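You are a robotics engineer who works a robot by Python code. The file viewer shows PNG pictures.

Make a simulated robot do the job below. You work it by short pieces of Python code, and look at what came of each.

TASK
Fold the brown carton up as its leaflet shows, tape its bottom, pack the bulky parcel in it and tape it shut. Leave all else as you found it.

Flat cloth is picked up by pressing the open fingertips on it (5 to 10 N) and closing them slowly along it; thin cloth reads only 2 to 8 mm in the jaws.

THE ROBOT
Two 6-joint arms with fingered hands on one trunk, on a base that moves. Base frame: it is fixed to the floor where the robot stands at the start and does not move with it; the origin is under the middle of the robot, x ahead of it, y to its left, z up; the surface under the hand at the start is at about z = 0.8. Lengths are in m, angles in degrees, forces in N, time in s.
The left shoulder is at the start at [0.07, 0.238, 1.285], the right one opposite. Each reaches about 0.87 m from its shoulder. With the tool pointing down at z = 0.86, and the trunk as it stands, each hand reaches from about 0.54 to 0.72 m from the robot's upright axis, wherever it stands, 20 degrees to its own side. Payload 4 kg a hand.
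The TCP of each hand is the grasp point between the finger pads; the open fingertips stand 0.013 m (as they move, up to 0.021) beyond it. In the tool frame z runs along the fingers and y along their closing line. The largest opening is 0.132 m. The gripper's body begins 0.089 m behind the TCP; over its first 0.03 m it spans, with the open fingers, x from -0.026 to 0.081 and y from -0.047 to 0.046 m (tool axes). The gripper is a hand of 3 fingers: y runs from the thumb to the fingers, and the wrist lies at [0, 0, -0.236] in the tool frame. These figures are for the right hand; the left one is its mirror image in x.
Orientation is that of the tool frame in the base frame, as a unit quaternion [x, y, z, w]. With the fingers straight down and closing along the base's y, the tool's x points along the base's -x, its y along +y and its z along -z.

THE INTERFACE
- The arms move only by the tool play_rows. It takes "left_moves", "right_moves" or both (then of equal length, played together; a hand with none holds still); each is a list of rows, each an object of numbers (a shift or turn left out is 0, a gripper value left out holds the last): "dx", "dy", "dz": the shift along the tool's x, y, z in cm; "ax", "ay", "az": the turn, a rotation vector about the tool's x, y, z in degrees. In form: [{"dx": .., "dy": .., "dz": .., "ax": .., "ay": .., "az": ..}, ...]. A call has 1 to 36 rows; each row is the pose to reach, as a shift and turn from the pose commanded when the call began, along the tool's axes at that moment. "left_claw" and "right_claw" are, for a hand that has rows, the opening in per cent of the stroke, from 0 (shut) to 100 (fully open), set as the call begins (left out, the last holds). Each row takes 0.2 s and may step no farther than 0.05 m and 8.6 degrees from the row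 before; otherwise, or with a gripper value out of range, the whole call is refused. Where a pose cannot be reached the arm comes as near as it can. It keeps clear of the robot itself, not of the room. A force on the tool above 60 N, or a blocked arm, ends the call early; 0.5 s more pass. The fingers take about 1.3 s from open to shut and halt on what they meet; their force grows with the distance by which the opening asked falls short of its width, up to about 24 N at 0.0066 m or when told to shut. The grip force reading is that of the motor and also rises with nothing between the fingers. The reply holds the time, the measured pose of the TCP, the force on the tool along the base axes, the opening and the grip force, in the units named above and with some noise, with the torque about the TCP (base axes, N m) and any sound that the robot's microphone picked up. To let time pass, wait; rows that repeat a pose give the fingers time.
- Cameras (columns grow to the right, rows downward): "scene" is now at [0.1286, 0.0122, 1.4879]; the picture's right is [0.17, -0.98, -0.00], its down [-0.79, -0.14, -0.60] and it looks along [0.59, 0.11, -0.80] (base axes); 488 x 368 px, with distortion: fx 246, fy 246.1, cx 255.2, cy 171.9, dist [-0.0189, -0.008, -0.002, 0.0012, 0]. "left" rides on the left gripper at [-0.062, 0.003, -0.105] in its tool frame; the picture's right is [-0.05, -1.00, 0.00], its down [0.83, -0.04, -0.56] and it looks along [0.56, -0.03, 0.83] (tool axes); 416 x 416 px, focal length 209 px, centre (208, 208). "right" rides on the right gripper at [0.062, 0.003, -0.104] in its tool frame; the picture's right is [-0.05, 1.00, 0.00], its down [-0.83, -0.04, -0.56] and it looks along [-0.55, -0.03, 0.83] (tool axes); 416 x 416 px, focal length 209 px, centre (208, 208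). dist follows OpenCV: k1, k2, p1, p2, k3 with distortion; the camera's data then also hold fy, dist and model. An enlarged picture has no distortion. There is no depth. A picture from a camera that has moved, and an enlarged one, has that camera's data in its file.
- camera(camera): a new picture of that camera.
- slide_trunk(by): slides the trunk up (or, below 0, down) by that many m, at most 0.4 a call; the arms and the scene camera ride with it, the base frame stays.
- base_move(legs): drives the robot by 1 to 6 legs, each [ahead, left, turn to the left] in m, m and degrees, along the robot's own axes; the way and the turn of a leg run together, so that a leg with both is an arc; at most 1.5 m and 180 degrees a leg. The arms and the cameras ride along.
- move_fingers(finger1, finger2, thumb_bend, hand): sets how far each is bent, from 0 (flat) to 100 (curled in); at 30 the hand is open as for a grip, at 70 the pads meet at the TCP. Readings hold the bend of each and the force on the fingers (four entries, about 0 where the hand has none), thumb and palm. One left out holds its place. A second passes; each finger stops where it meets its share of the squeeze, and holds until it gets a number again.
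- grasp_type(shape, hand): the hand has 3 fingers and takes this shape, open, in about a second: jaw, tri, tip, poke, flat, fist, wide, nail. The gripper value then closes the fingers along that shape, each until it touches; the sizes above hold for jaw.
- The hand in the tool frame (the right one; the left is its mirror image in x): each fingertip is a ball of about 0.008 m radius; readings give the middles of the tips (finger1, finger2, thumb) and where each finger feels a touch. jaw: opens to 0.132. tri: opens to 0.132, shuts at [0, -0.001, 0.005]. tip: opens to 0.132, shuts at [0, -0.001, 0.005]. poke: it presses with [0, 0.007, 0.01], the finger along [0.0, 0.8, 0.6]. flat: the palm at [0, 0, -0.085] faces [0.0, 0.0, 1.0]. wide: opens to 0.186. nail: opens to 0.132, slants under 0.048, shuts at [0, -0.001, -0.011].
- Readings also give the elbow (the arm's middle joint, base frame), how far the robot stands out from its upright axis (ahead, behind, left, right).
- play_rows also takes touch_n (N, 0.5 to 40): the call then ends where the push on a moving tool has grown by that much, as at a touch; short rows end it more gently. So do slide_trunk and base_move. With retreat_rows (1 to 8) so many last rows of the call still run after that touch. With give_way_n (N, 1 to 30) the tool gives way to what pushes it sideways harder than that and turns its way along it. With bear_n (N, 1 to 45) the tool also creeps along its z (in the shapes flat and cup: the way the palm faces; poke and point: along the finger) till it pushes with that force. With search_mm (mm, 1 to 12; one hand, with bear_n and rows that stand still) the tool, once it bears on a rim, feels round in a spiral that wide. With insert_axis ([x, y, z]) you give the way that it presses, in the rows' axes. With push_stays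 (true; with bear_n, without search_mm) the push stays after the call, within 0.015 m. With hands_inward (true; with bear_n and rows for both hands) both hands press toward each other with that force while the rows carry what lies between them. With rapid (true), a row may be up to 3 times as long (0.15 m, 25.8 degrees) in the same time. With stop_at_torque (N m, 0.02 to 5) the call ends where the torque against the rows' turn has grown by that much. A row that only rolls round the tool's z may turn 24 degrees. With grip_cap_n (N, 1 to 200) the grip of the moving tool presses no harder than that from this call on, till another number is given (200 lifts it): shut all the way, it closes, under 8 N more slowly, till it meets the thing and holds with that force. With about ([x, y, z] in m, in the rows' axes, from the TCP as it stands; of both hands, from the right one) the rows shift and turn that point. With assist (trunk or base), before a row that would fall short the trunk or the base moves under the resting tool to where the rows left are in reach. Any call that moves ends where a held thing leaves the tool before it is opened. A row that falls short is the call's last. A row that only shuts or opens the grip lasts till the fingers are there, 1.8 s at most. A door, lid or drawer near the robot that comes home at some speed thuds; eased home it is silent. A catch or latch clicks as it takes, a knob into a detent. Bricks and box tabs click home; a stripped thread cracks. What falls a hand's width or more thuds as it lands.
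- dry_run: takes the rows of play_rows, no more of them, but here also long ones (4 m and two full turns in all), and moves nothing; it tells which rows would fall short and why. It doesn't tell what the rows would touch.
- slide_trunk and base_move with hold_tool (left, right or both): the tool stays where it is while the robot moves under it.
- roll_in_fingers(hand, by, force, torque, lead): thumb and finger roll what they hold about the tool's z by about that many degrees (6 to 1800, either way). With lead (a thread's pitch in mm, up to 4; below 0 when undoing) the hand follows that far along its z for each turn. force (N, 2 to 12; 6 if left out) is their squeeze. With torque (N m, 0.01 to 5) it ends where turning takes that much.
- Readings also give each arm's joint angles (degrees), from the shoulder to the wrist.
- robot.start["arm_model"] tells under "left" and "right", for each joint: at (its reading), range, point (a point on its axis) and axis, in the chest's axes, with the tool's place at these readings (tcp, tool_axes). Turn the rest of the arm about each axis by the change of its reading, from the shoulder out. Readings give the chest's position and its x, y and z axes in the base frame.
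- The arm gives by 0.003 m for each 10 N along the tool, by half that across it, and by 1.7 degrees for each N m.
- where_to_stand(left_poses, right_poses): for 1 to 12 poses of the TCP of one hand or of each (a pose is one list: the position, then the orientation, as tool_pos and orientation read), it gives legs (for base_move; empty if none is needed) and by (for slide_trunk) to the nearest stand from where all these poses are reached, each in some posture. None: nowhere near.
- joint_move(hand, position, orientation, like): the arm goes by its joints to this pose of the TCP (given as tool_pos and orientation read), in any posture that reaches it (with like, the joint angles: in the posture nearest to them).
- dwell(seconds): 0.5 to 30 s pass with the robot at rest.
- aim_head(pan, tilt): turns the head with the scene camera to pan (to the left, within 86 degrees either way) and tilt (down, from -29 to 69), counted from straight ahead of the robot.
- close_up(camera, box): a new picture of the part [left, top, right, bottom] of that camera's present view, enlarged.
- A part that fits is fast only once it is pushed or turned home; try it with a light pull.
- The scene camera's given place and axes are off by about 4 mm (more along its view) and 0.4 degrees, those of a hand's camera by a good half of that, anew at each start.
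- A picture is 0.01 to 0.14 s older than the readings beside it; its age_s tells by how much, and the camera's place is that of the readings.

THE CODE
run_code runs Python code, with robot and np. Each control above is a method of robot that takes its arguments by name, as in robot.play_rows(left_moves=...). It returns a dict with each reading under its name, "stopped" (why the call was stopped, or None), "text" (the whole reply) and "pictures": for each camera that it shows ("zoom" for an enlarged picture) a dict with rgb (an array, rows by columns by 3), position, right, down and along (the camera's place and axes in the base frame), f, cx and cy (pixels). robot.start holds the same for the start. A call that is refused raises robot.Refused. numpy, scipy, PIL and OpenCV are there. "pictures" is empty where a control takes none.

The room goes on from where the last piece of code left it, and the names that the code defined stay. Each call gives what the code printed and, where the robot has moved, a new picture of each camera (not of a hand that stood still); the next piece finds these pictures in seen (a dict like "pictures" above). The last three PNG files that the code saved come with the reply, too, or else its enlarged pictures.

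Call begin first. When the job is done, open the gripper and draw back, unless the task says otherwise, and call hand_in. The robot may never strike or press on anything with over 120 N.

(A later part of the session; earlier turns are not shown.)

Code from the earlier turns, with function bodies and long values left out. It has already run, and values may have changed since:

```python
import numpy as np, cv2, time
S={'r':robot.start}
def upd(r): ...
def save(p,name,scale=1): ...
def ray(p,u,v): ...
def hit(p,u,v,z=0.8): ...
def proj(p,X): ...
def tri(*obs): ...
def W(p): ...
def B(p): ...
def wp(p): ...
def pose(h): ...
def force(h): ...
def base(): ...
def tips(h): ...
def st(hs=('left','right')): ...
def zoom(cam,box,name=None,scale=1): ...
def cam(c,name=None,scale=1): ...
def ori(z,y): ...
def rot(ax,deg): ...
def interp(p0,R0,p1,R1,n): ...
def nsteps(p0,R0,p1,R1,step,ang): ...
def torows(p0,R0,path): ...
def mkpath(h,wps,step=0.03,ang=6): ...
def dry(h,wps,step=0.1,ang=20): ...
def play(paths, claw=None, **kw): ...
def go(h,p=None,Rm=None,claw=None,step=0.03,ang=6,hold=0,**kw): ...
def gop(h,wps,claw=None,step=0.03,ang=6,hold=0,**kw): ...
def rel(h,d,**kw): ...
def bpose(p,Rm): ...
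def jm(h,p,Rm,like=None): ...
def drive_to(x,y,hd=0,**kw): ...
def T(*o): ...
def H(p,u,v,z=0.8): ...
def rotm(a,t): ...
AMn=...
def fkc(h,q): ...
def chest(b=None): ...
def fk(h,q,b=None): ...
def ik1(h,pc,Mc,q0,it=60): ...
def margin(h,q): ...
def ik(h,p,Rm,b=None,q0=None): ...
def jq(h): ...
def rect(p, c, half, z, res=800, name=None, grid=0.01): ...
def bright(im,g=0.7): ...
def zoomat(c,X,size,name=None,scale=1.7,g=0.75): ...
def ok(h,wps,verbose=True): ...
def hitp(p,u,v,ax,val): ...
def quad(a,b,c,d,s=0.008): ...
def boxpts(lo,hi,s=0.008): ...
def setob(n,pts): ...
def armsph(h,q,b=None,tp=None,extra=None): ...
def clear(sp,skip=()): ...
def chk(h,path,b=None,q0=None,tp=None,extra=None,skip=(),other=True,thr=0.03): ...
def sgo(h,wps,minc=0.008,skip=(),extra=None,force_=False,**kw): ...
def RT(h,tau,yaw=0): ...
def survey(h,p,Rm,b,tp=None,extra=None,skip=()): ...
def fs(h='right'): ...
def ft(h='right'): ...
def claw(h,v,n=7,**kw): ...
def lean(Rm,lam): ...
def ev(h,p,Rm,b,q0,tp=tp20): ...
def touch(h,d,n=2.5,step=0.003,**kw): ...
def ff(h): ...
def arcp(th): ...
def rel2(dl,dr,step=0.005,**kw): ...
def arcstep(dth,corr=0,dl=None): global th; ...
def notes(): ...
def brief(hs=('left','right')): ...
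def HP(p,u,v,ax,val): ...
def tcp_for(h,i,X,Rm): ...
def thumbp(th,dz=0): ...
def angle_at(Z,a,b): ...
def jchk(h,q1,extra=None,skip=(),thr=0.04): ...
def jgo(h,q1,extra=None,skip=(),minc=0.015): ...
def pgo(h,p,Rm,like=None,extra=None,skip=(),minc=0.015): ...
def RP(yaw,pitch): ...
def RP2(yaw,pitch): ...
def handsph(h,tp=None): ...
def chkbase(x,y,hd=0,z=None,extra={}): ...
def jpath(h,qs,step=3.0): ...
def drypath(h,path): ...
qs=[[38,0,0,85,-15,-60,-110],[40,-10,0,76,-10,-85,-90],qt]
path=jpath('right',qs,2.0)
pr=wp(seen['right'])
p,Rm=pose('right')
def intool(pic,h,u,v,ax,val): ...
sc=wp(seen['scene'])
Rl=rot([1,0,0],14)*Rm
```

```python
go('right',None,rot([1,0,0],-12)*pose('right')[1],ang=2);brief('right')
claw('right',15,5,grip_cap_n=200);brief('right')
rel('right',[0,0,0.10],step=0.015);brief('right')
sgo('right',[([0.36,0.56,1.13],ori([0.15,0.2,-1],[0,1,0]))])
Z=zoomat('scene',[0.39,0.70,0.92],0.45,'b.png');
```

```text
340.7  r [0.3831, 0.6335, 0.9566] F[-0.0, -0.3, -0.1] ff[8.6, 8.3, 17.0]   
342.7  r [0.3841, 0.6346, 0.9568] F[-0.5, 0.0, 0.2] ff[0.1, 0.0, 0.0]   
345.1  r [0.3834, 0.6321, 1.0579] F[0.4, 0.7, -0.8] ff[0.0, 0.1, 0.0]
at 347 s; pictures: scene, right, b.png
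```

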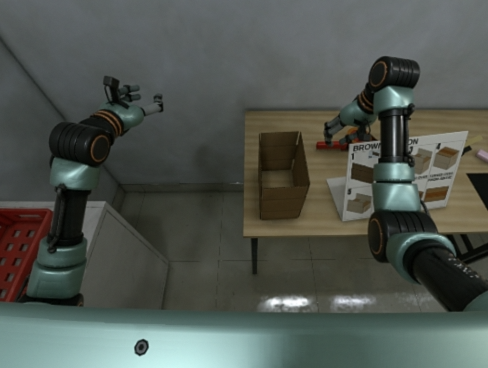

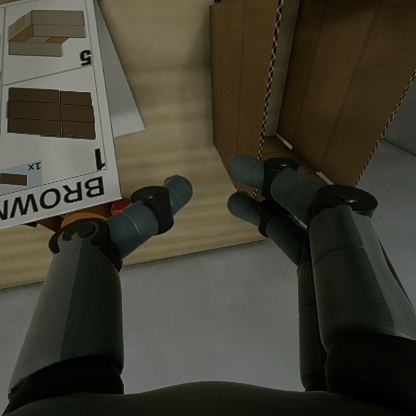

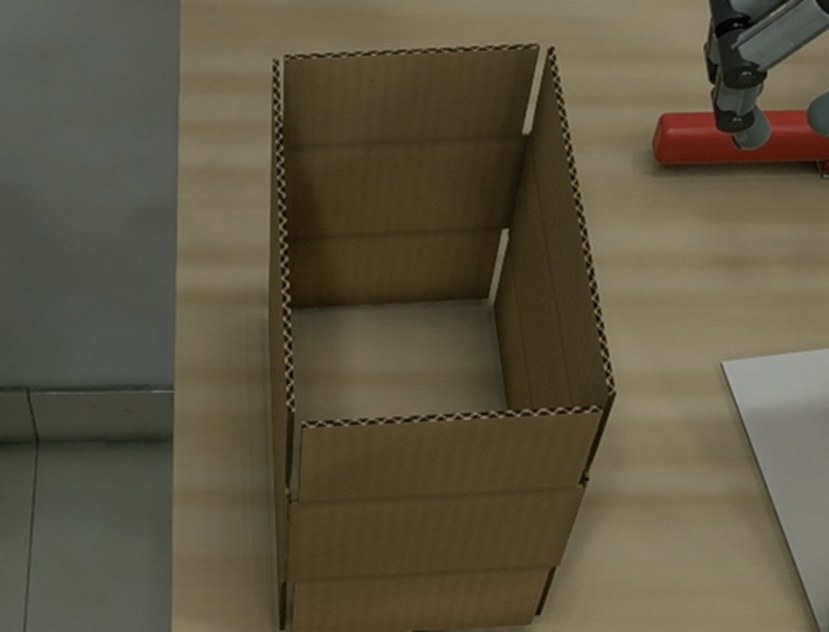

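```python
P={k:HP(Z,*uv,2,1.029) for k,uv in dict(Lf=(275,61),Ln=(291,405),Rf=(551,48),Rn=(613,393),Fl=(285,57),Fr=(538,45),Nl=(302,424),Nr=(600,408)).items()}
for k,v in P.items(): print(k,v)
def ang(a,b): d=np.array(b)-np.array(a);return round(np.degrees(np.arctan2(d[1],d[0])),1),round(np.linalg.norm(d),4)
print(ang(P['Ln'],P['Lf']),ang(P['Rn'],P['Rf']),ang(P['Fr'],P['Fl']),ang(P['Nr'],P['Nl']))
print('bottom',HP(Z,293,307,2,0.8),HP(Z,488,298,2,0.8),'leaflet base corner',HP(Z,722,361,2,0.8),'handle',HP(Z,655,135,2,0.845))
```

```text
Lf [0.4787 0.7774 1.029 ]
Ln [0.2706 0.7741 1.029 ]
Rf [0.4866 0.634  1.029 ]
Rn [0.2756 0.6304 1.029 ]
Fl [0.4814 0.7722 1.029 ]
Fr [0.4888 0.6405 1.029 ]
Nl [0.2607 0.7695 1.029 ]
Nr [0.2678 0.6372 1.029 ]
(np.float64(0.9), np.float64(0.2081)) (np.float64(1.0), np.float64(0.211)) (np.float64(93.2), np.float64(0.1319)) (np.float64(93.1), np.float64(0.1325))
bottom [0.4841 0.7628 0.8   ] [0.4899 0.6388 0.8   ] leaflet base corner [0.4409 0.4985 0.8   ] handle [0.5862 0.5274 0.845 ]
at 347 s; pictures: none, as the robot has not moved
```

```python
CB=dict(c=np.array([0.376,0.704]),yaw=1.0,zh=0.959)
def cw(s,n,h,cb=None):
    cb=cb or CB;a=np.radians(cb['yaw']);return np.array([cb['c'][0]+s*np.cos(a)-n*np.sin(a),cb['c'][1]+s*np.sin(a)+n*np.cos(a),cb['zh']+h])
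def cv(v,cb=None): return rot([0,0,1],(cb or CB)['yaw']).apply(v)
def cR(Rm,cb=None): return rot([0,0,1],(cb or CB)['yaw'])*Rm
def flap_tcp(h,Rm,hinge,inw,beta,r,off=0.0095,tp=None):
    b=np.radians(beta);inw=np.array(inw,float);al=inw*np.sin(b)+np.array([0,0,np.cos(b)]);no=-inw*np.cos(b)+np.array([0,0,np.sin(b)])
    T=Rm.apply(np.array(S['r'][h+'_fingertips'] if tp is None else tp))
    return hinge+al*(r-(T@al).mean())+no*(off-(T@no).min())
def tilt(tau): return rot([1,0,0],tau)   # + : fingers point to the left
Rn=cR(tilt(18)*ori([0,0,-1],[1,0,0]))
drive_to(-0.2,0.78,0)
claw('right',3,5)
hn=cw(-0.1105,0.01,0);inw=cv([1,0,0])
p0=flap_tcp('right',Rn,hn,inw,-18,0.05)
wps=[(p0+[0,-0.02,0.09],Rn),(p0,Rn)]
print(chk('right',mkpath('right',wps)),dry('right',wps+[(flap_tcp('right',Rn,hn,inw,115,0.05),Rn)],0.04,10))
```

```text
{'err': np.float64(0.0783), 'marg': np.float64(0.0), 'q': [5.0, -20.0, 0.0, 106.0, -2.0, -110.0, 0.0], 'near': {}} right hand would fall short: row 1, 2, 3, 4, 5, 6, 7, 8, 9, 10, 11, 12, 13, 14, 15, 16 (row 1: joint 5 at its end (1 is at the shoulder); short by 0.011 m and 4.0 degrees; no clear posture reaches the last pose from here; it does with the base 0.071 m ahead and 0.071 to the left; it does with the tool turned by [-6.0, 13.0, 5.0] degrees about the base axes; with assist the robot looks for a place from which the rows are in reach)
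right fingertips at the last pose, as now bent (base frame): [[0.007, 0.796, 0.956], [0.016, 0.775, 0.948], [-0.008, 0.776, 0.953]]
at 351 s; pictures: scene, right, left
```

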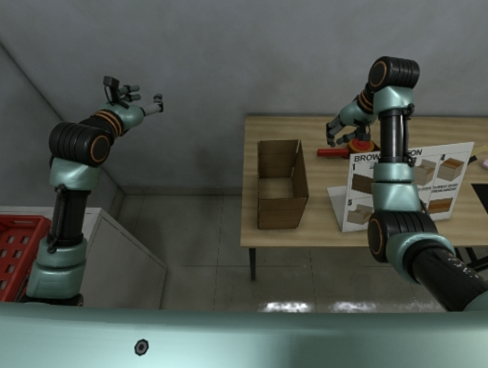

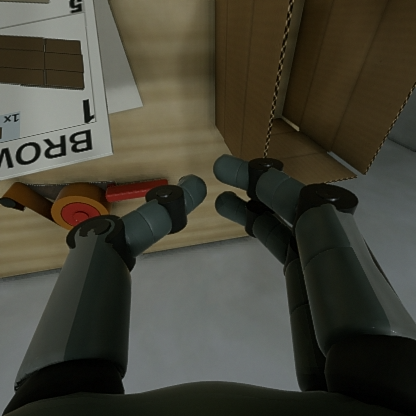

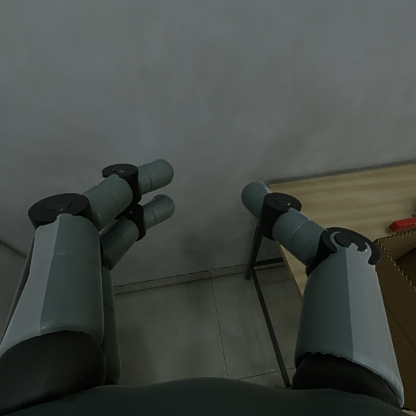

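```python
def qmargin(h,q):
    rg=AMn[h]['rg'];m=np.minimum(q-rg[:,0],rg[:,1]-q)
    body=q[1]-(-6-0.27*max(0,q[0]-5))
    sing=abs(q[5])-8
    return min(m[0],body*1.5,(q[3]-12),m[3],m[4],m[5],m[6],sing)
def evalstand(b,jobs,cmin=0.015,skip=('table',)):
    # jobs: list of (hand, [(p,R)...], q0, tips, extra)
    sc=99;info=[]
    for h,ps,q0,tp,extra in jobs:
        q=np.array(q0,float);qs=[]
        for p,Rm in ps:
            q,e=ik(h,p,Rm,b,q)
            if e>1.5e-3: return -99-e,None
            d=clear(armsph(h,q,b,tp,extra),skip);c=min(v for k,v in d.items() if k not in skip)
            sc=min(sc,qmargin(h,q),(c-cmin)*500+5);qs.append(np.round(q).astype(int).tolist())
        info.append(qs)
    return sc,info
import itertools
def findstand(jobs,xs,ys,hs=(0,),zs=(1.48,),top=4,**kw):
    out=[]
    for b in itertools.product(xs,ys,hs,zs):
        sc,info=evalstand(b,jobs,**kw)
        if info is not None: out.append((sc,b,info))
    out.sort(key=lambda t:-t[0])
    for sc,b,info in out[:top]: print(round(sc,1),np.round(b,3).tolist(),[[qs[0],qs[-1]] for qs in info])
    return out
tpc=S['r']['right_fingertips']
Rn=cR(lean(tilt(18)*ori([0,0,-1],[1,0,0]),12))
hf=cw(0.1105,0.01,0)
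near=[(flap_tcp('right',Rn,hn,inw,-20,0.05)+[0,0,0.05],Rn)]+[(flap_tcp('right',Rn,hn,inw,b_,0.05),Rn) for b_ in (-20,45,115)]
Rf_=cR(tilt(18)*ori([0,0,-1],[1,0,0]))
far=[(flap_tcp('right',Rf_,hf,-inw,-20,0.05)+[0,0,0.05],Rf_)]+[(flap_tcp('right',Rf_,hf,-inw,b_,0.05),Rf_) for b_ in (-20,45,115)]
t0=time.time()
findstand([('right',near,[35,0,0,70,20,-90,0],tpc,None)],np.arange(-0.4,-0.1,0.05),(0.78,0.84),(0,),(1.42,1.48));
findstand([('right',far,[35,0,0,70,20,-90,0],tpc,None)],np.arange(-0.25,0.01,0.05),(0.78,0.84),(0,),(1.42,1.48));print(time.time()-t0)
```

```text
9.0 [-0.35, 0.84, 0.0, 1.42] [[[27, -6, 0, 90, 13, -106, 4], [42, -4, 0, 48, 15, -79, -2]]]
8.9 [-0.35, 0.84, 0.0, 1.48] [[[24, -5, 0, 84, 13, -96, 2], [47, -3, 0, 28, 17, -64, -7]]]
3.7 [-0.3, 0.84, 0.0, 1.42] [[[19, -7, 0, 103, 12, -110, 4], [30, -4, 0, 68, 14, -87, 0]]]
3.6 [-0.3, 0.84, 0.0, 1.48] [[[15, -6, 0, 97, 12, -100, 2], [31, -4, 0, 57, 15, -76, -3]]]
8.7 [-0.1, 0.84, 0.0, 1.48] [[[43, -4, 0, 53, 15, -96, 4], [22, -5, 0, 70, 14, -92, 1]]]
6.9 [-0.1, 0.84, 0.0, 1.42] [[[45, -5, 0, 61, 15, -105, 7], [23, -6, 0, 80, 13, -102, 4]]]
3.4 [-0.05, 0.84, 0.0, 1.48] [[[32, -5, 0, 72, 14, -104, 5], [13, -6, 0, 83, 12, -96, 2]]]
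1.9 [-0.05, 0.84, 0.0, 1.42] [[[35, -6, 0, 79, 15, -113, 8], [14, -7, 0, 93, 12, -106, 4]]]
0.9215402603149414
at 351 s; pictures: none, as the robot has not moved
```

```python
def setcarton(cb=None,top=0.07):
    pts=boxpts((-0.112,-0.074,0.8),(0.112,0.074,(cb or CB)['zh']+top));cb=cb or CB
    pts=rot([0,0,1],cb['yaw']).apply(pts)+[*cb['c'],0];setob('carton',pts)
setcarton()
print(chkbase(-0.33,0.84,0))
drive_to(-0.33,0.84,0)
sgo('right',[(near[0][0]+[0.01,-0.04,0.05],Rn),near[0]],minc=0.003)
upd(robot.slide_trunk(by=0.0)) if False else None
sgo('right',[near[1]],skip=('carton',),step=0.01);st('right')
Z=zoomat('scene',[0.33,0.70,0.95],0.42,'b.png');
```

```text
{}
near {'carton': 0.023}
t 358.3 stopped None base [-0.333, 0.842, -0.1] chest z 1.4498
  right [0.226, 0.7098, 1.006] x [-0.08, 0.95, 0.31] y [0.98, 0.02, 0.21] z [0.19, 0.32, -0.93] F [-0.6, -0.1, 0.5] M [0.03, 0.03, 0.03] gap 0.0045 gf 0.0 ff [0.0, 0.0, 0.0, 0.1, 0.0, 0.0] J [19.1, -5.1, 0.0, 88.7, 13.5, -95.7, 0.9]
at 358 s; pictures: scene, right, left, b.png
```

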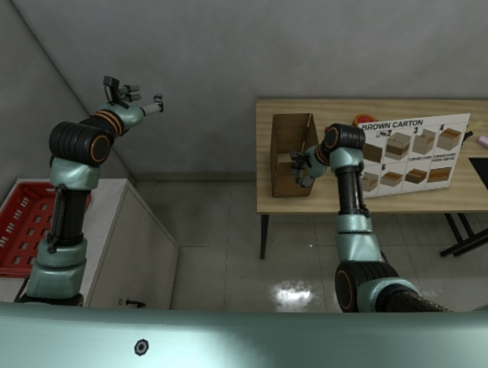

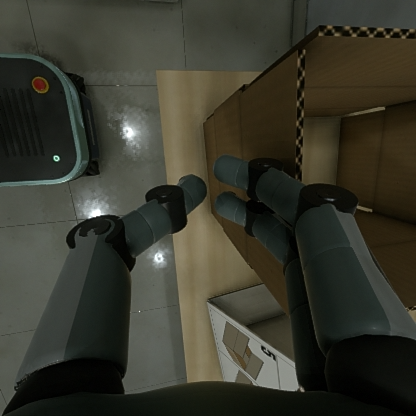

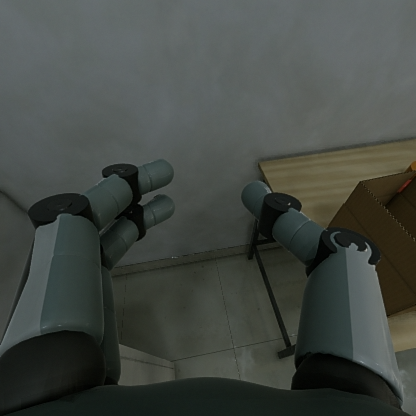

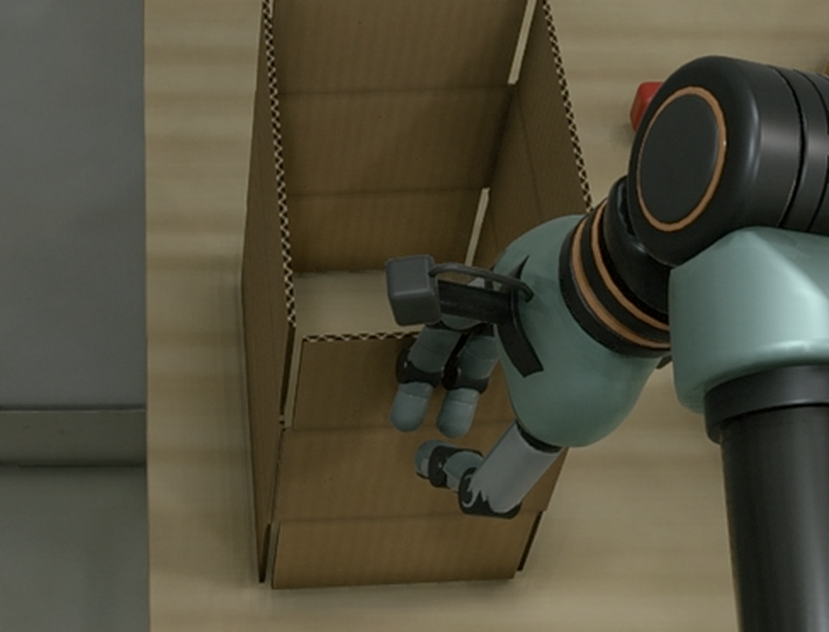

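```python
def foldpath(h,Rm,hinge,inw,betas,r=0.05,off=0.0095):
    return [(flap_tcp(h,Rm,hinge,inw,b_,r,off),Rm) for b_ in betas]
play({'right':foldpath('right',Rn,hn,inw,range(-16,1,4))});brief('right')
play({'right':foldpath('right',Rn,hn,inw,range(4,13,4))});brief('right')
play({'right':foldpath('right',Rn,hn,inw,range(16,25,4))});brief('right')
Z=zoomat('scene',[0.33,0.70,0.95],0.42,'b.png');
```

```text
359.7  r [0.2448, 0.7105, 1.0113] F[0.0, 0.3, -0.5] ff[0.0, 0.3, 0.1]   
360.7  r [0.2549, 0.7117, 1.0164] F[0.3, 0.4, 0.2] ff[0.0, 0.3, 0.1]   
361.7  r [0.2671, 0.7131, 1.0158] F[-0.5, -0.7, 0.0] ff[0.1, 0.5, 0.0]
at 362 s; pictures: scene, right, b.png
```

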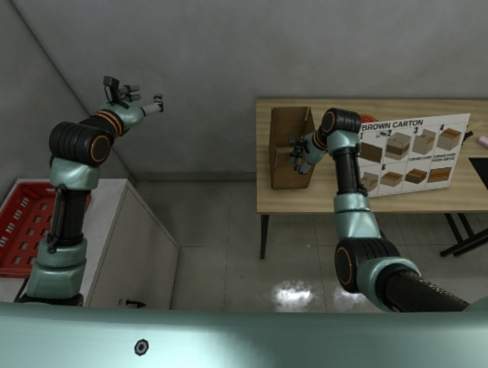

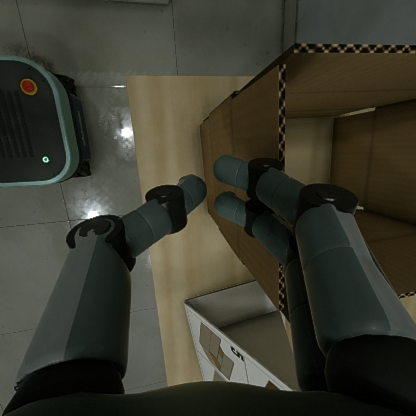

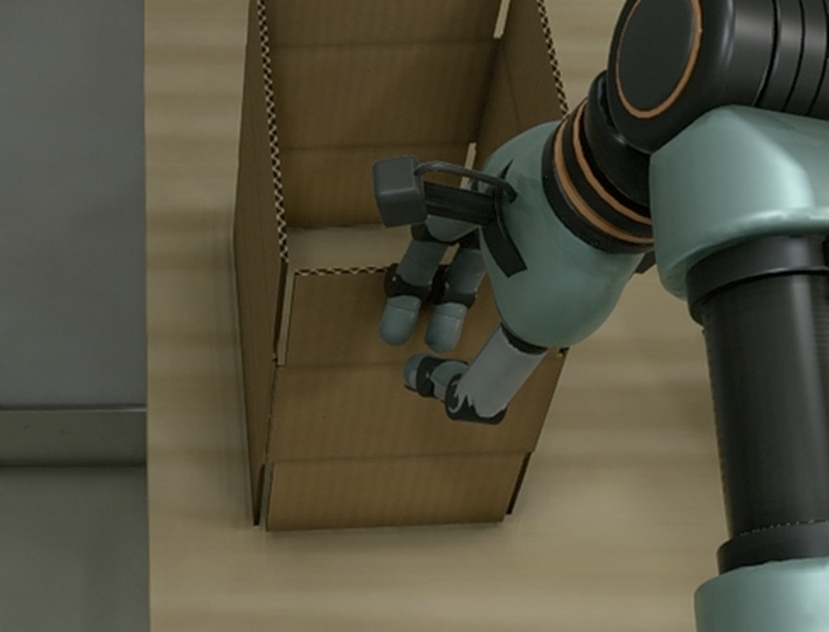

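```python
rel('right',[-0.015,0,0.0]);
Z=zoomat('scene',[0.40,0.70,0.95],0.5,'b.png');
claw('left',3,5)
CB['c']=np.array([0.418,0.704])
hn=cw(-0.1105,0.008,0);hf=cw(0.1105,-0.008,0)
Y0=ori([0,0,-1],[1,0,0])
Rn=cR(lean(tilt(18)*Y0,0));Rf_=cR(lean(tilt(-18)*Y0,10))
tpl=S['r']['left_fingertips']
near=[(flap_tcp('right',Rn,hn,inw,b_,0.05),Rn) for b_ in (-20,45,115)]
far=[(flap_tcp('left',Rf_,hf,-inw,-25,0.05)+[0,0,0.05],Rf_)]+[(flap_tcp('left',Rf_,hf,-inw,b_,0.05),Rf_) for b_ in (-25,45,115)]
jobs=[('right',near,[35,0,0,70,20,-90,0],tpc,None),('left',far,[35,0,0,70,20,-90,0],tpl,None)]
findstand(jobs,np.arange(-0.3,-0.05,0.04),np.arange(0.7,1.05,0.05),(0,-10,-20,-30),(1.42,1.48),skip=('table','carton'));
```

```text
-12.5 [-0.06, 1.0, -30.0, 1.48] [[[11, -15, 0, 92, 1, -112, -26], [27, -15, 0, 61, 3, -96, -23]], [[46, -15, 0, 45, -3, -73, 39], [30, -21, 0, 53, -11, -65, 40]]]
at 365 s; pictures: scene, right, left, b.png
```

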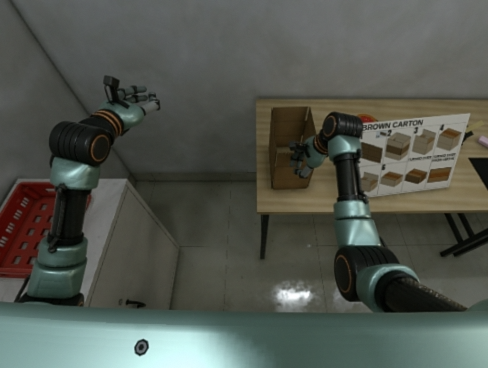

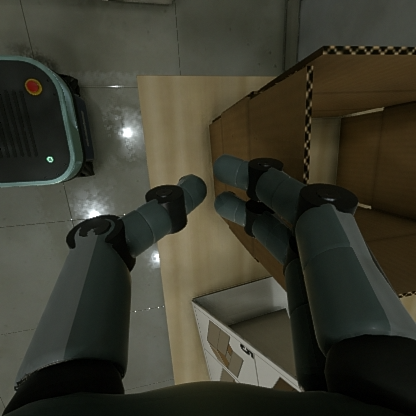

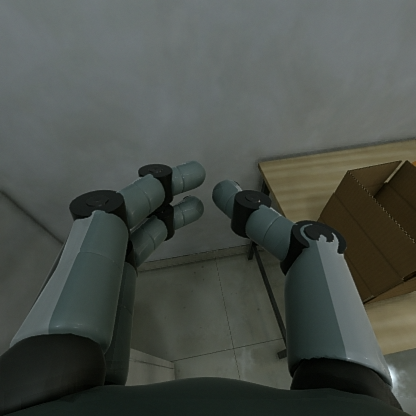

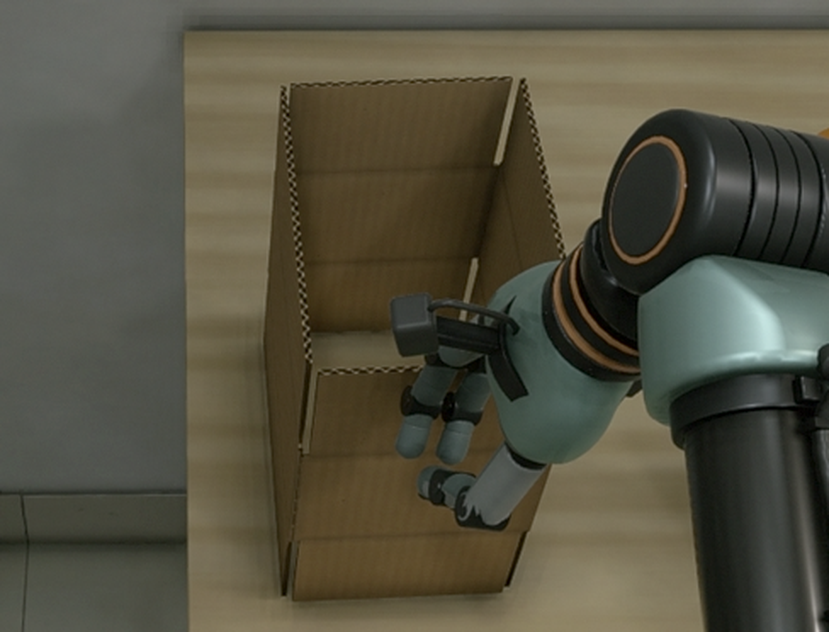

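```python
P={k:HP(Z,*uv,2,1.029) for k,uv in dict(Lf=(284,88),Ln=(309,362),Rf=(523,80),Fl=(291,85),Fr=(512,78),Nl=(318,372)).items()}
for k,v in P.items(): print(k,v)
print(ang(P['Ln'],P['Lf']),ang(P['Fr'],P['Fl']),HP(Z,294,601,2,0.8),HP(Z,502,592,2,0.8))
for tau,ln,lf in ((35,-10,20),(42,-10,20),(42,0,25)):
    hn=cw(-0.1105,0.015,0);hf=cw(0.1105,-0.015,0)
    Rn=cR(lean(tilt(tau)*Y0,ln));Rf_=cR(lean(tilt(-tau)*Y0,lf))
    near=[(flap_tcp('right',Rn,hn,inw,b_,0.05),Rn) for b_ in (-20,45,85)]
    far=[(flap_tcp('left',Rf_,hf,-inw,-35,0.05)+[0,0,0.03],Rf_)]+[(flap_tcp('left',Rf_,hf,-inw,b_,0.05),Rf_) for b_ in (-35,45,85)]
    jobs=[('right',near,[35,0,0,70,40,-90,0],tpc,None),('left',far,[35,0,0,70,40,-90,0],tpl,None)]
    print(tau,ln,lf);findstand(jobs,np.arange(-0.24,-0.03,0.04),np.arange(0.65,1.0,0.05),(0,-10,-20),(1.42,1.48),skip=('table','carton'),top=2);
```

```text
Lf [0.5138 0.7793 1.029 ]
Ln [0.3039 0.7744 1.029 ]
Rf [0.521  0.6366 1.029 ]
Fl [0.5164 0.775  1.029 ]
Fr [0.5228 0.6429 1.029 ]
Nl [0.2973 0.7701 1.029 ]
(np.float64(1.3), np.float64(0.21)) (np.float64(92.8), np.float64(0.1323)) [0.2967 0.7684 0.8   ] [0.3035 0.6356 0.8   ]
35 -10 20
-7.2 [-0.12, 0.9, -20.0, 1.48] [[[18, -11, 0, 77, 22, -113, -7], [38, -11, 0, 43, 23, -98, -10]], [[42, -10, 0, 42, 20, -54, 11], [22, -15, 0, 64, 13, -57, 13]]]
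-13.2 [-0.12, 0.8, -10.0, 1.48] [[[8, -16, 0, 89, 19, -111, 1], [25, -13, 0, 63, 23, -100, 1]], [[41, -11, 0, 42, 24, -58, 2], [21, -15, 0, 67, 18, -63, 2]]]
42 -10 20
-3.0 [-0.12, 0.9, -20.0, 1.48] [[[19, -8, 0, 74, 32, -112, -6], [40, -9, 0, 36, 32, -96, -12]], [[41, -7, 0, 40, 33, -52, 3], [22, -12, 0, 63, 25, -54, 5]]]
-6.9 [-0.12, 0.8, -10.0, 1.48] [[[8, -11, 0, 87, 31, -109, 3], [25, -10, 0, 60, 32, -99, 0]], [[42, -8, 0, 38, 36, -57, -7], [21, -12, 0, 64, 30, -61, -4]]]
42 0 25
-0.6 [-0.16, 0.9, -20.0, 1.42] [[[21, -9, 0, 81, 34, -113, -6], [39, -10, 0, 50, 33, -99, -11]], [[46, -6, 0, 42, 31, -54, 4], [25, -12, 0, 68, 23, -58, 7]]]
-5.4 [-0.12, 0.9, -20.0, 1.48] [[[13, -7, 0, 82, 34, -107, -11], [31, -9, 0, 53, 33, -96, -16]], [[37, -8, 0, 46, 31, -49, 1], [19, -13, 0, 66, 24, -51, 2]]]
at 365 s; pictures: none, as the robot has not moved
```

```python
CB.update(c=np.array([0.4115,0.7055]),yaw=1.3);setcarton();inw=cv([1,0,0])
def leftpinch(beta,tau,s=0.0,r=0.056):
    b=np.radians(beta);return cw(s,0.0715+r*np.sin(b),0.002+r*np.cos(b)),cR(RT('left',tau))
hn=cw(-0.1105,0.012,0);hf=cw(0.1105,0.012,0)
for be,tl,tr in ((0,30,30),(18,46,30)):
    L=[leftpinch(be,tl)]
    Rn=cR(lean(tilt(tr)*Y0,-5));Rf_=cR(lean(tilt(tr)*Y0,20))
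    near=[(flap_tcp('right',Rn,hn,inw,b_,0.05),Rn) for b_ in (-25,45,115)]
    far=[(flap_tcp('right',Rf_,hf,-inw,b_,0.05),Rf_) for b_ in (-45,45,115)]
    for nm,ps in (('near',near),('far',far)):
        jobs=[('right',ps,[35,0,0,70,40,-90,0],tpc,None),('left',L,[35,0,0,70,40,-90,90],tpl,None)]
        print(be,nm);findstand(jobs,np.arange(-0.28,-0.03,0.04),np.arange(0.7,0.9,0.04),(0,),(1.42,1.48),skip=('table','carton'),top=2);
```

```text
0 near
4.4 [-0.24, 0.82, 0.0, 1.42] [[[21, -2, 0, 87, 30, -111, 11], [40, -2, 0, 49, 29, -93, 2]], [[60, -15, 0, 22, 22, -76, 100], [60, -15, 0, 22, 22, -76, 100]]]
3.4 [-0.24, 0.78, 0.0, 1.42] [[[22, -8, 0, 86, 24, -110, 11], [40, -6, 0, 47, 26, -92, 4]], [[54, -12, 0, 33, 23, -83, 99], [54, -12, 0, 33, 23, -83, 99]]]
0 far
-1.7 [-0.12, 0.74, 0.0, 1.48] [[[50, -9, 0, 21, 28, -54, -14], [21, -11, 0, 65, 21, -68, -9]], [[22, -11, 0, 77, 19, -96, 98], [22, -11, 0, 77, 19, -96, 98]]]
-4.5 [-0.12, 0.74, 0.0, 1.42] [[[43, -10, 0, 45, 23, -69, -5], [20, -13, 0, 76, 18, -78, -5]], [[24, -13, 0, 85, 19, -105, 102], [24, -13, 0, 85, 19, -105, 102]]]
18 near
8.9 [-0.2, 0.82, 0.0, 1.48] [[[12, -2, 0, 88, 29, -104, 7], [32, -2, 0, 52, 29, -89, -1]], [[43, -9, 0, 34, 41, -75, 88], [43, -9, 0, 34, 41, -75, 88]]]
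7.2 [-0.2, 0.86, 0.0, 1.48] [[[12, 4, 0, 88, 35, -104, 7], [32, 3, 0, 52, 32, -90, -3]], [[47, -13, 0, 27, 39, -70, 88], [47, -13, 0, 27, 39, -70, 88]]]
18 far
5.0 [-0.12, 0.78, 0.0, 1.48] [[[47, -5, 0, 29, 30, -59, -15], [20, -7, 0, 67, 25, -70, -11]], [[21, -7, 0, 71, 39, -89, 94], [21, -7, 0, 71, 39, -89, 94]]]
3.3 [-0.12, 0.78, 0.0, 1.42] [[[42, -6, 0, 48, 26, -72, -8], [20, -8, 0, 78, 23, -80, -6]], [[22, -8, 0, 81, 39, -97, 101], [22, -8, 0, 81, 39, -97, 101]]]
at 365 s; pictures: none, as the robot has not moved
```

```python
Rn=cR(lean(tilt(30)*Y0,-3))
sgo('right',[([0.25,0.70,1.04],lean(pose('right')[1],0))],skip=('carton',))
upd(robot.slide_trunk(by=0.03))
sgo('right',[(flap_tcp('right',Rn,hn,inw,-35,0.05)+[0,0,0.02],lean(Rn,8))],skip=('carton',))
upd(robot.base_move(legs=[[0.13,-0.02,0]],hold_tool='right'));brief()
pL,RL=leftpinch(0,27)
sgo('left',[(pL+[0.03,0.14,0.10],lean(RT('left',35),15)),(pL+[0,0.012,0.04],RL)],claw=16,minc=0.005);st()
zoomat('scene',[0.40,0.72,1.0],0.42,'b.png');
```

```text
371.4  l [0.4219, 1.0969, 1.2905] F[0.3, 0.3, -0.9] ff[0.1, 0.1, 0.0] | r [0.2548, 0.715, 1.0136] F[0.2, 0.1, 0.4] ff[0.0, 0.0, 0.0]   
DRY left hand would fall short: row 9 (row 9: the arm would meet the robot's body; short by 0.007 m and 1.0 degrees; no clear posture reaches the last pose from here; it does with the base 0.0 m ahead and -0.1 to the left; with assist the robot looks for a place from which the rows are in reach)
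{'err': np.float64(0.0), 'marg': np.float64(5.6), 'q': [43.0, -17.0, 0.0, 49.0, 14.0, -87.0, 103.0], 'near': {'carton': 0.017}}
Traceback (most recent call last):
  File "code89", line 7, in <module>
    sgo('left',[(pL+[0.03,0.14,0.10],lean(RT('left',35),15)),(pL+[0,0.012,0.04],RL)],claw=16,minc=0.005);st()
    ~~~^^^^^^^^^^^^^^^^^^^^^^^^^^^^^^^^^^^^^^^^^^^^^^^^^^^^^^^^^^^^^^^^^^^^^^^^^^^^^^^^^^^^^^^^^^^^^^^^^
  File "code20", line 59, in sgo
    if not force_ and (bad or not ok(h,wps)): print(c); raise RuntimeError('not safe / reachable')
                                                        ^^^^^^^^^^^^^^^^^^^^^^^^^^^^^^^^^^^^^^^^^^
RuntimeError: not safe / reachable
at 371 s; pictures: scene, right, left
```

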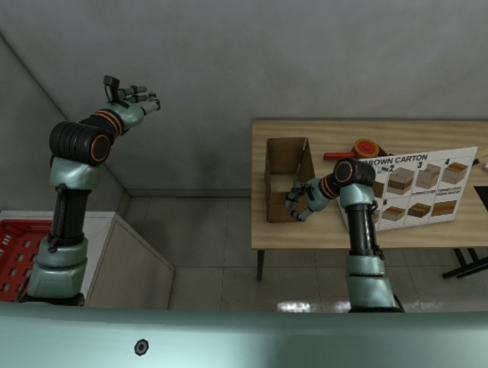

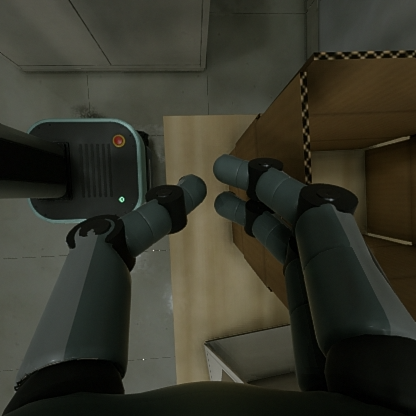

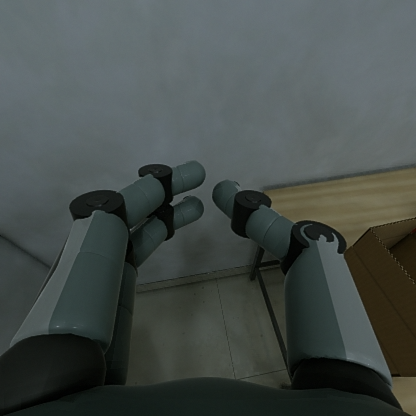

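```python
upd(robot.base_move(legs=[[0,-0.035,0]],hold_tool='right'));brief()
pL,RL=leftpinch(0,34)
sgo('left',[(pL+[0.03,0.14,0.10],lean(RT('left',38),15)),(pL+[0,0.008,0.035],RL)],claw=18,minc=0.002);st()
zoomat('scene',[0.40,0.72,1.0],0.42,'b.png');
```

```text
372.9  l [0.4215, 1.0625, 1.2909] F[0.1, 0.9, 0.0] ff[0.0, 0.1, 0.1] | r [0.2546, 0.7164, 1.0133] F[0.2, -1.0, -0.5] ff[0.0, 0.0, 0.0]   
near {'carton': 0.009}
t 377.5 stopped None base [-0.202, 0.788, 0.3] chest z 1.4807
  left [0.4114, 0.7859, 1.0512] x [-1.0, -0.03, -0.0] y [-0.02, 0.83, -0.56] z [0.02, -0.56, -0.83] F [1.0, -0.3, 0.0] M [0.03, 0.01, -0.02] gap 0.0235 gf 0.1 ff [0.0, 0.0, 0.1, 0.1, 0.0, 0.0] J [39.5, -11.6, 0.0, 53.9, 24.6, -88.5, 98.8]
  right [0.254, 0.7136, 1.013] x [-0.06, 0.87, 0.5] y [1.0, 0.02, 0.09] z [0.06, 0.5, -0.86] F [-0.2, -0.2, 1.8] M [0.02, 0.01, -0.01] gap 0.0045 gf 0.1 ff [0.1, 0.0, 0.0, 0.1, 0.0, 0.0] J [4.8, -9.2, 0.0, 100.1, 21.2, -99.7, 2.4]
at 378 s; pictures: scene, left, b.png
```

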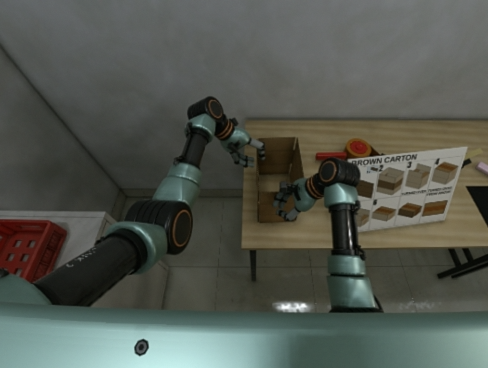

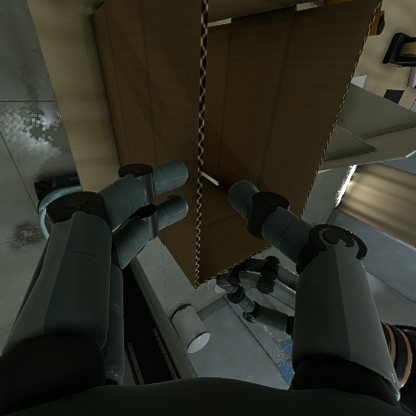

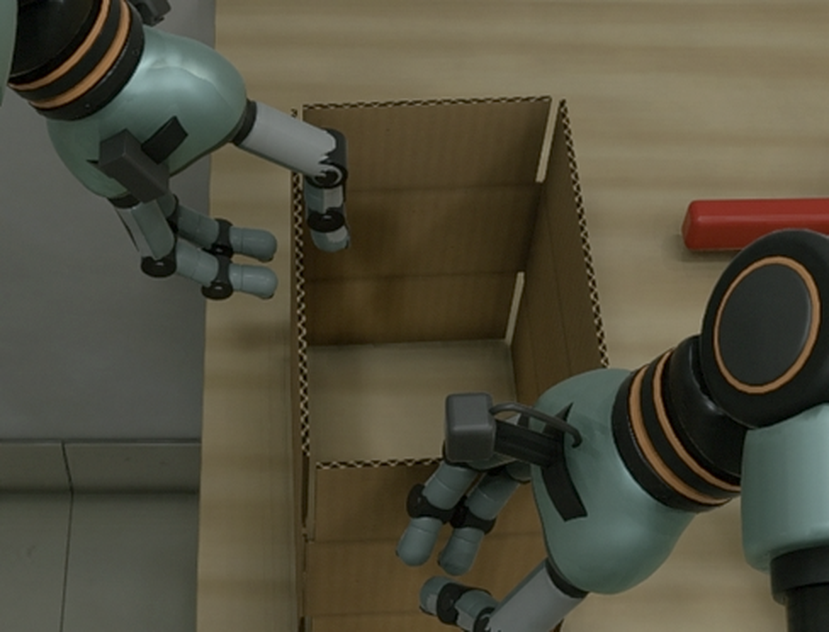

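```python
sgo('left',[(pL+[0,0.005,0.002],RL)],skip=('carton',),step=0.006,touch_n=2.5);brief('left')
claw('left',4,4);brief('left')
wps=[]
for be,ta in ((6,37),(12,40),(18,43)):
    p_,R_=leftpinch(be,ta,r=0.058);wps.append((p_+[0,0.003,0.002],R_))
sgo('left',wps,skip=('carton',),step=0.004,claw=0,grip_cap_n=16,hold=3);brief('left');st('left')
zoomat('scene',[0.40,0.72,1.0],0.42,'b.png');
```

```text
379.3  l [0.4098, 0.78, 1.0188] F[0.4, 0.1, -0.3] ff[0.1, 0.0, 0.0]   
381.4  l [0.4094, 0.7824, 1.018] F[-0.7, 0.6, 0.3] ff[3.5, 3.8, 7.2]   
383.6  l [0.4108, 0.7971, 1.0195] F[-0.2, -0.8, -0.9] ff[5.6, 6.1, 11.4]   
t 383.6 stopped None base [-0.202, 0.788, 0.3] chest z 1.4807
  left [0.4108, 0.7971, 1.0195] x [-1.0, -0.02, 0.0] y [-0.02, 0.73, -0.69] z [0.01, -0.69, -0.73] F [-0.2, -0.8, -0.9] M [0.07, 0.02, -0.01] gap 0.0067 gf 16.4 ff [5.6, 6.1, 0.0, 0.0, 11.4, 0.0] J [40.0, -6.6, 0.0, 43.9, 38.6, -81.7, 90.1]
at 384 s; pictures: scene, left, b.png
```

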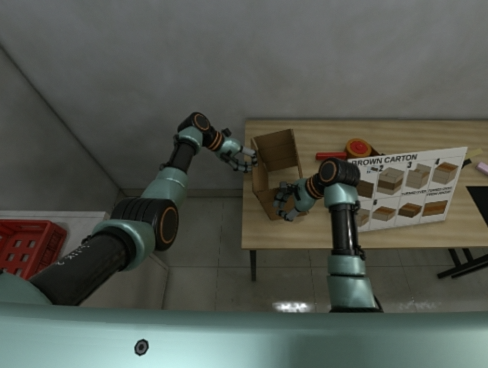

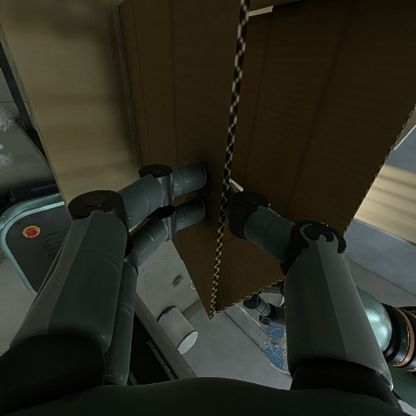

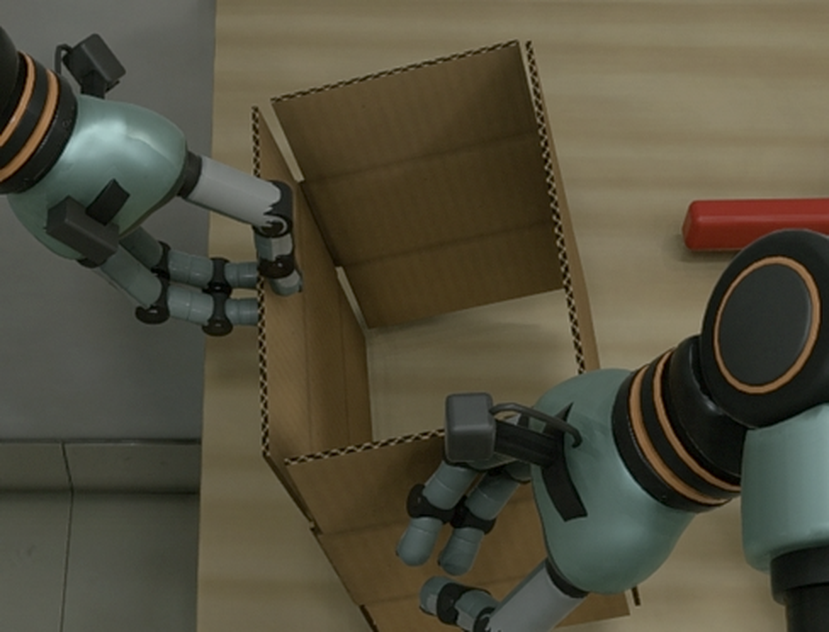

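```python
wps=[]
for be,ta in ((10,37),(3,31)):
    p_,R_=leftpinch(be,ta,r=0.058);wps.append((p_+[0,0.003,0.0],R_))
sgo('left',wps,skip=('carton',),step=0.004,ang=2,hold=2);brief('left');st('left')
Z=zoomat('scene',[0.40,0.72,1.0],0.42,'b.png');
```

```text
385.5  l [0.4088, 0.7826, 1.0181] F[-0.2, 0.4, -0.6] ff[5.2, 5.7, 10.8]   
t 385.5 stopped None base [-0.202, 0.788, 0.3] chest z 1.4807
  left [0.4088, 0.7826, 1.0181] x [-1.0, -0.03, -0.0] y [-0.02, 0.86, -0.51] z [0.01, -0.51, -0.86] F [-0.2, 0.4, -0.6] M [0.04, -0.03, 0.0] gap 0.0066 gf 15.8 ff [5.2, 5.7, 0.1, 0.1, 10.8, 0.0] J [40.4, -12.6, 0.0, 47.5, 20.9, -83.5, 97.7]
at 386 s; pictures: scene, left, b.png
```

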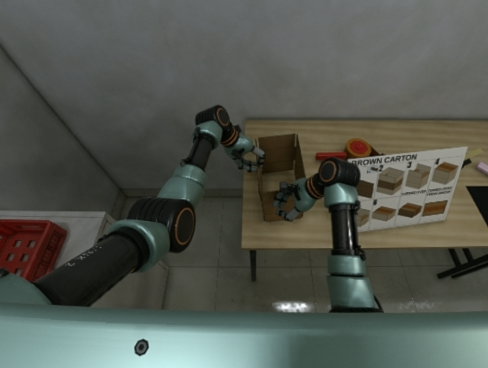

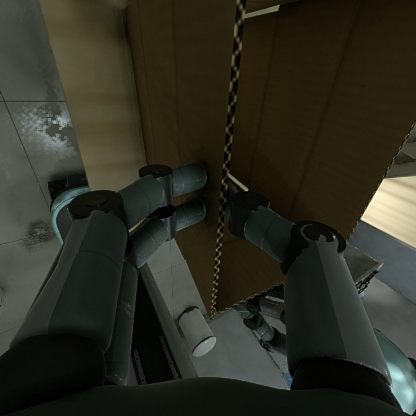

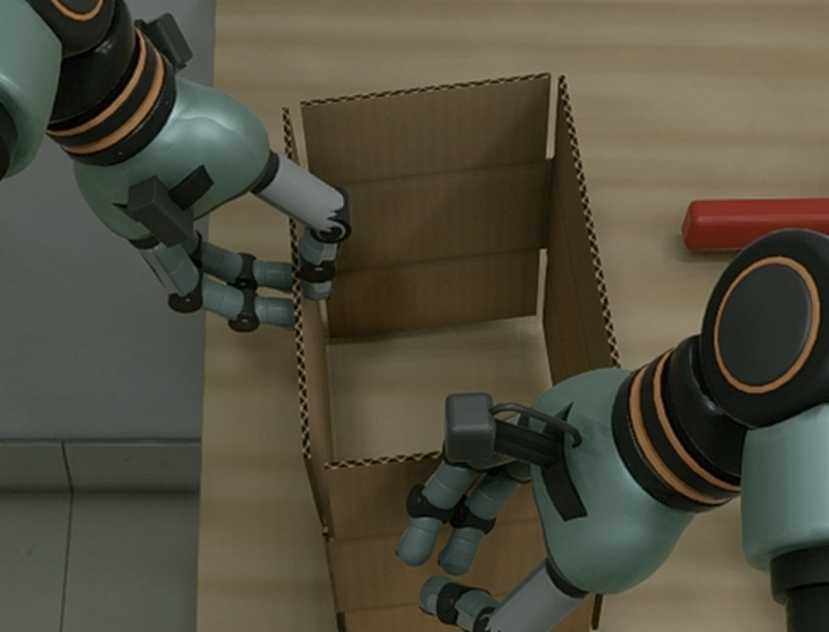

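```python
p_,R_=pose('left')
go('left',p_+[0,-0.005,0],rot([1,0,0],2)*R_,claw=0,grip_cap_n=11,hold=2);brief('left')
CB['c']=np.array([0.4115,0.700]);hn=cw(-0.1105,0.012,0)
Rn=cR(lean(tilt(32)*Y0,0))
path=foldpath('right',Rn,hn,inw,range(-24,1,6));print(drypath('right',path+foldpath('right',Rn,hn,inw,range(6,116,6))))
go('right',*path[0],step=0.01);play({'right':path});brief()
play({'right':foldpath('right',Rn,hn,inw,range(5,21,5))});brief()
play({'right':foldpath('right',Rn,hn,inw,range(25,46,5))});brief()
Z=zoomat('scene',[0.40,0.72,1.0],0.42,'b.png');
```

```text
386.4  l [0.4088, 0.7768, 1.0189] F[1.3, 0.5, 2.1] ff[4.5, 3.8, 8.4]   
every row is in reach
388.8  l [0.4092, 0.777, 1.0175] F[0.1, 0.6, -0.7] ff[6.1, 2.2, 8.4] | r [0.2792, 0.7102, 1.0126] F[-1.3, 0.9, 0.2] ff[1.0, 0.1, 0.1]   
390.1  l [0.4092, 0.7767, 1.0174] F[2.1, 0.1, -0.1] ff[7.0, 1.8, 8.6] | r [0.2986, 0.7106, 1.0168] F[-2.6, -0.8, 0.2] ff[2.5, 0.0, 0.1]   
391.5  l [0.4097, 0.7762, 1.0178] F[4.6, 2.8, -1.5] ff[9.0, 0.9, 9.0] | r [0.3197, 0.7079, 1.013] F[-5.6, -1.7, 0.2] ff[5.4, 0.1, 0.0]
at 391 s; pictures: scene, right, left, b.png
```

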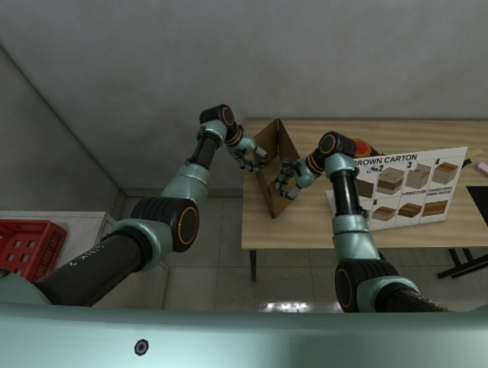

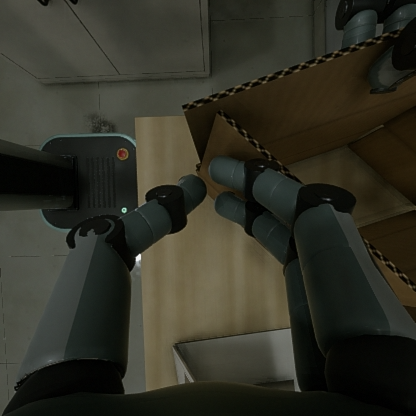

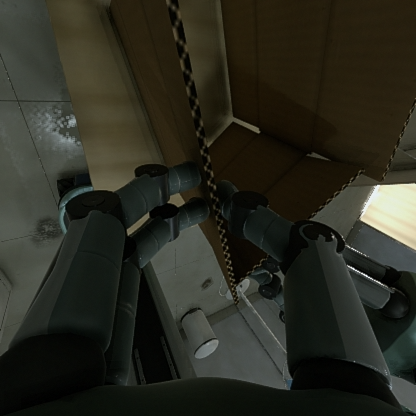

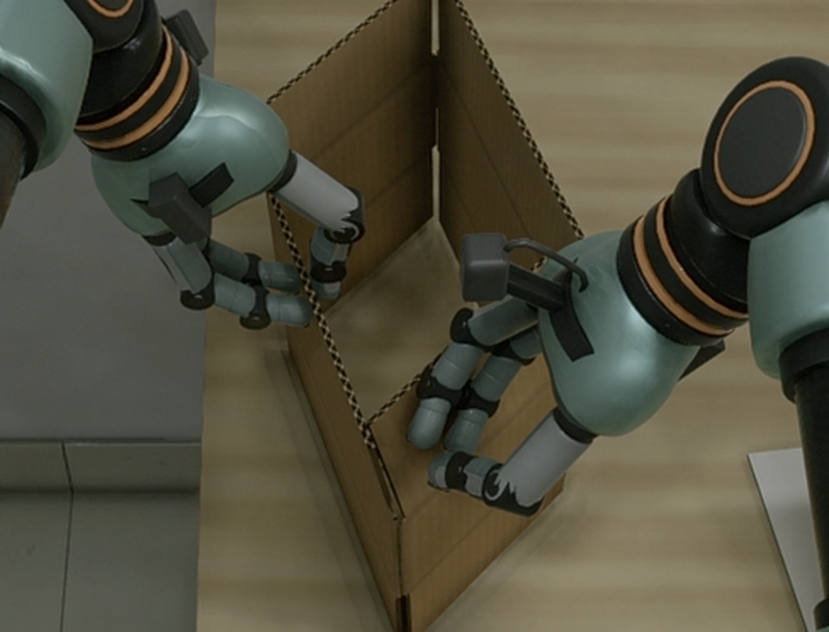

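```python
play({'right':foldpath('right',Rn,hn,inw,range(40,-31,-7))});brief()
claw('left',0,3,grip_cap_n=16);brief()
Z=zoomat('scene',[0.40,0.72,1.0],0.46,'b.png');
```

```text
394.1  l [0.408, 0.7761, 1.0172] F[-0.1, -0.2, 0.1] ff[4.5, 3.5, 8.1] | r [0.2581, 0.7099, 0.9955] F[-0.2, 0.3, -0.1] ff[0.0, 0.1, 0.1]   
395.3  l [0.4083, 0.7764, 1.0174] F[-0.3, 0.1, -0.4] ff[6.4, 6.1, 12.7] | r [0.2585, 0.7098, 0.9955] F[-0.6, 0.1, 0.1] ff[0.0, 0.1, 0.0]
at 395 s; pictures: scene, right, b.png
```

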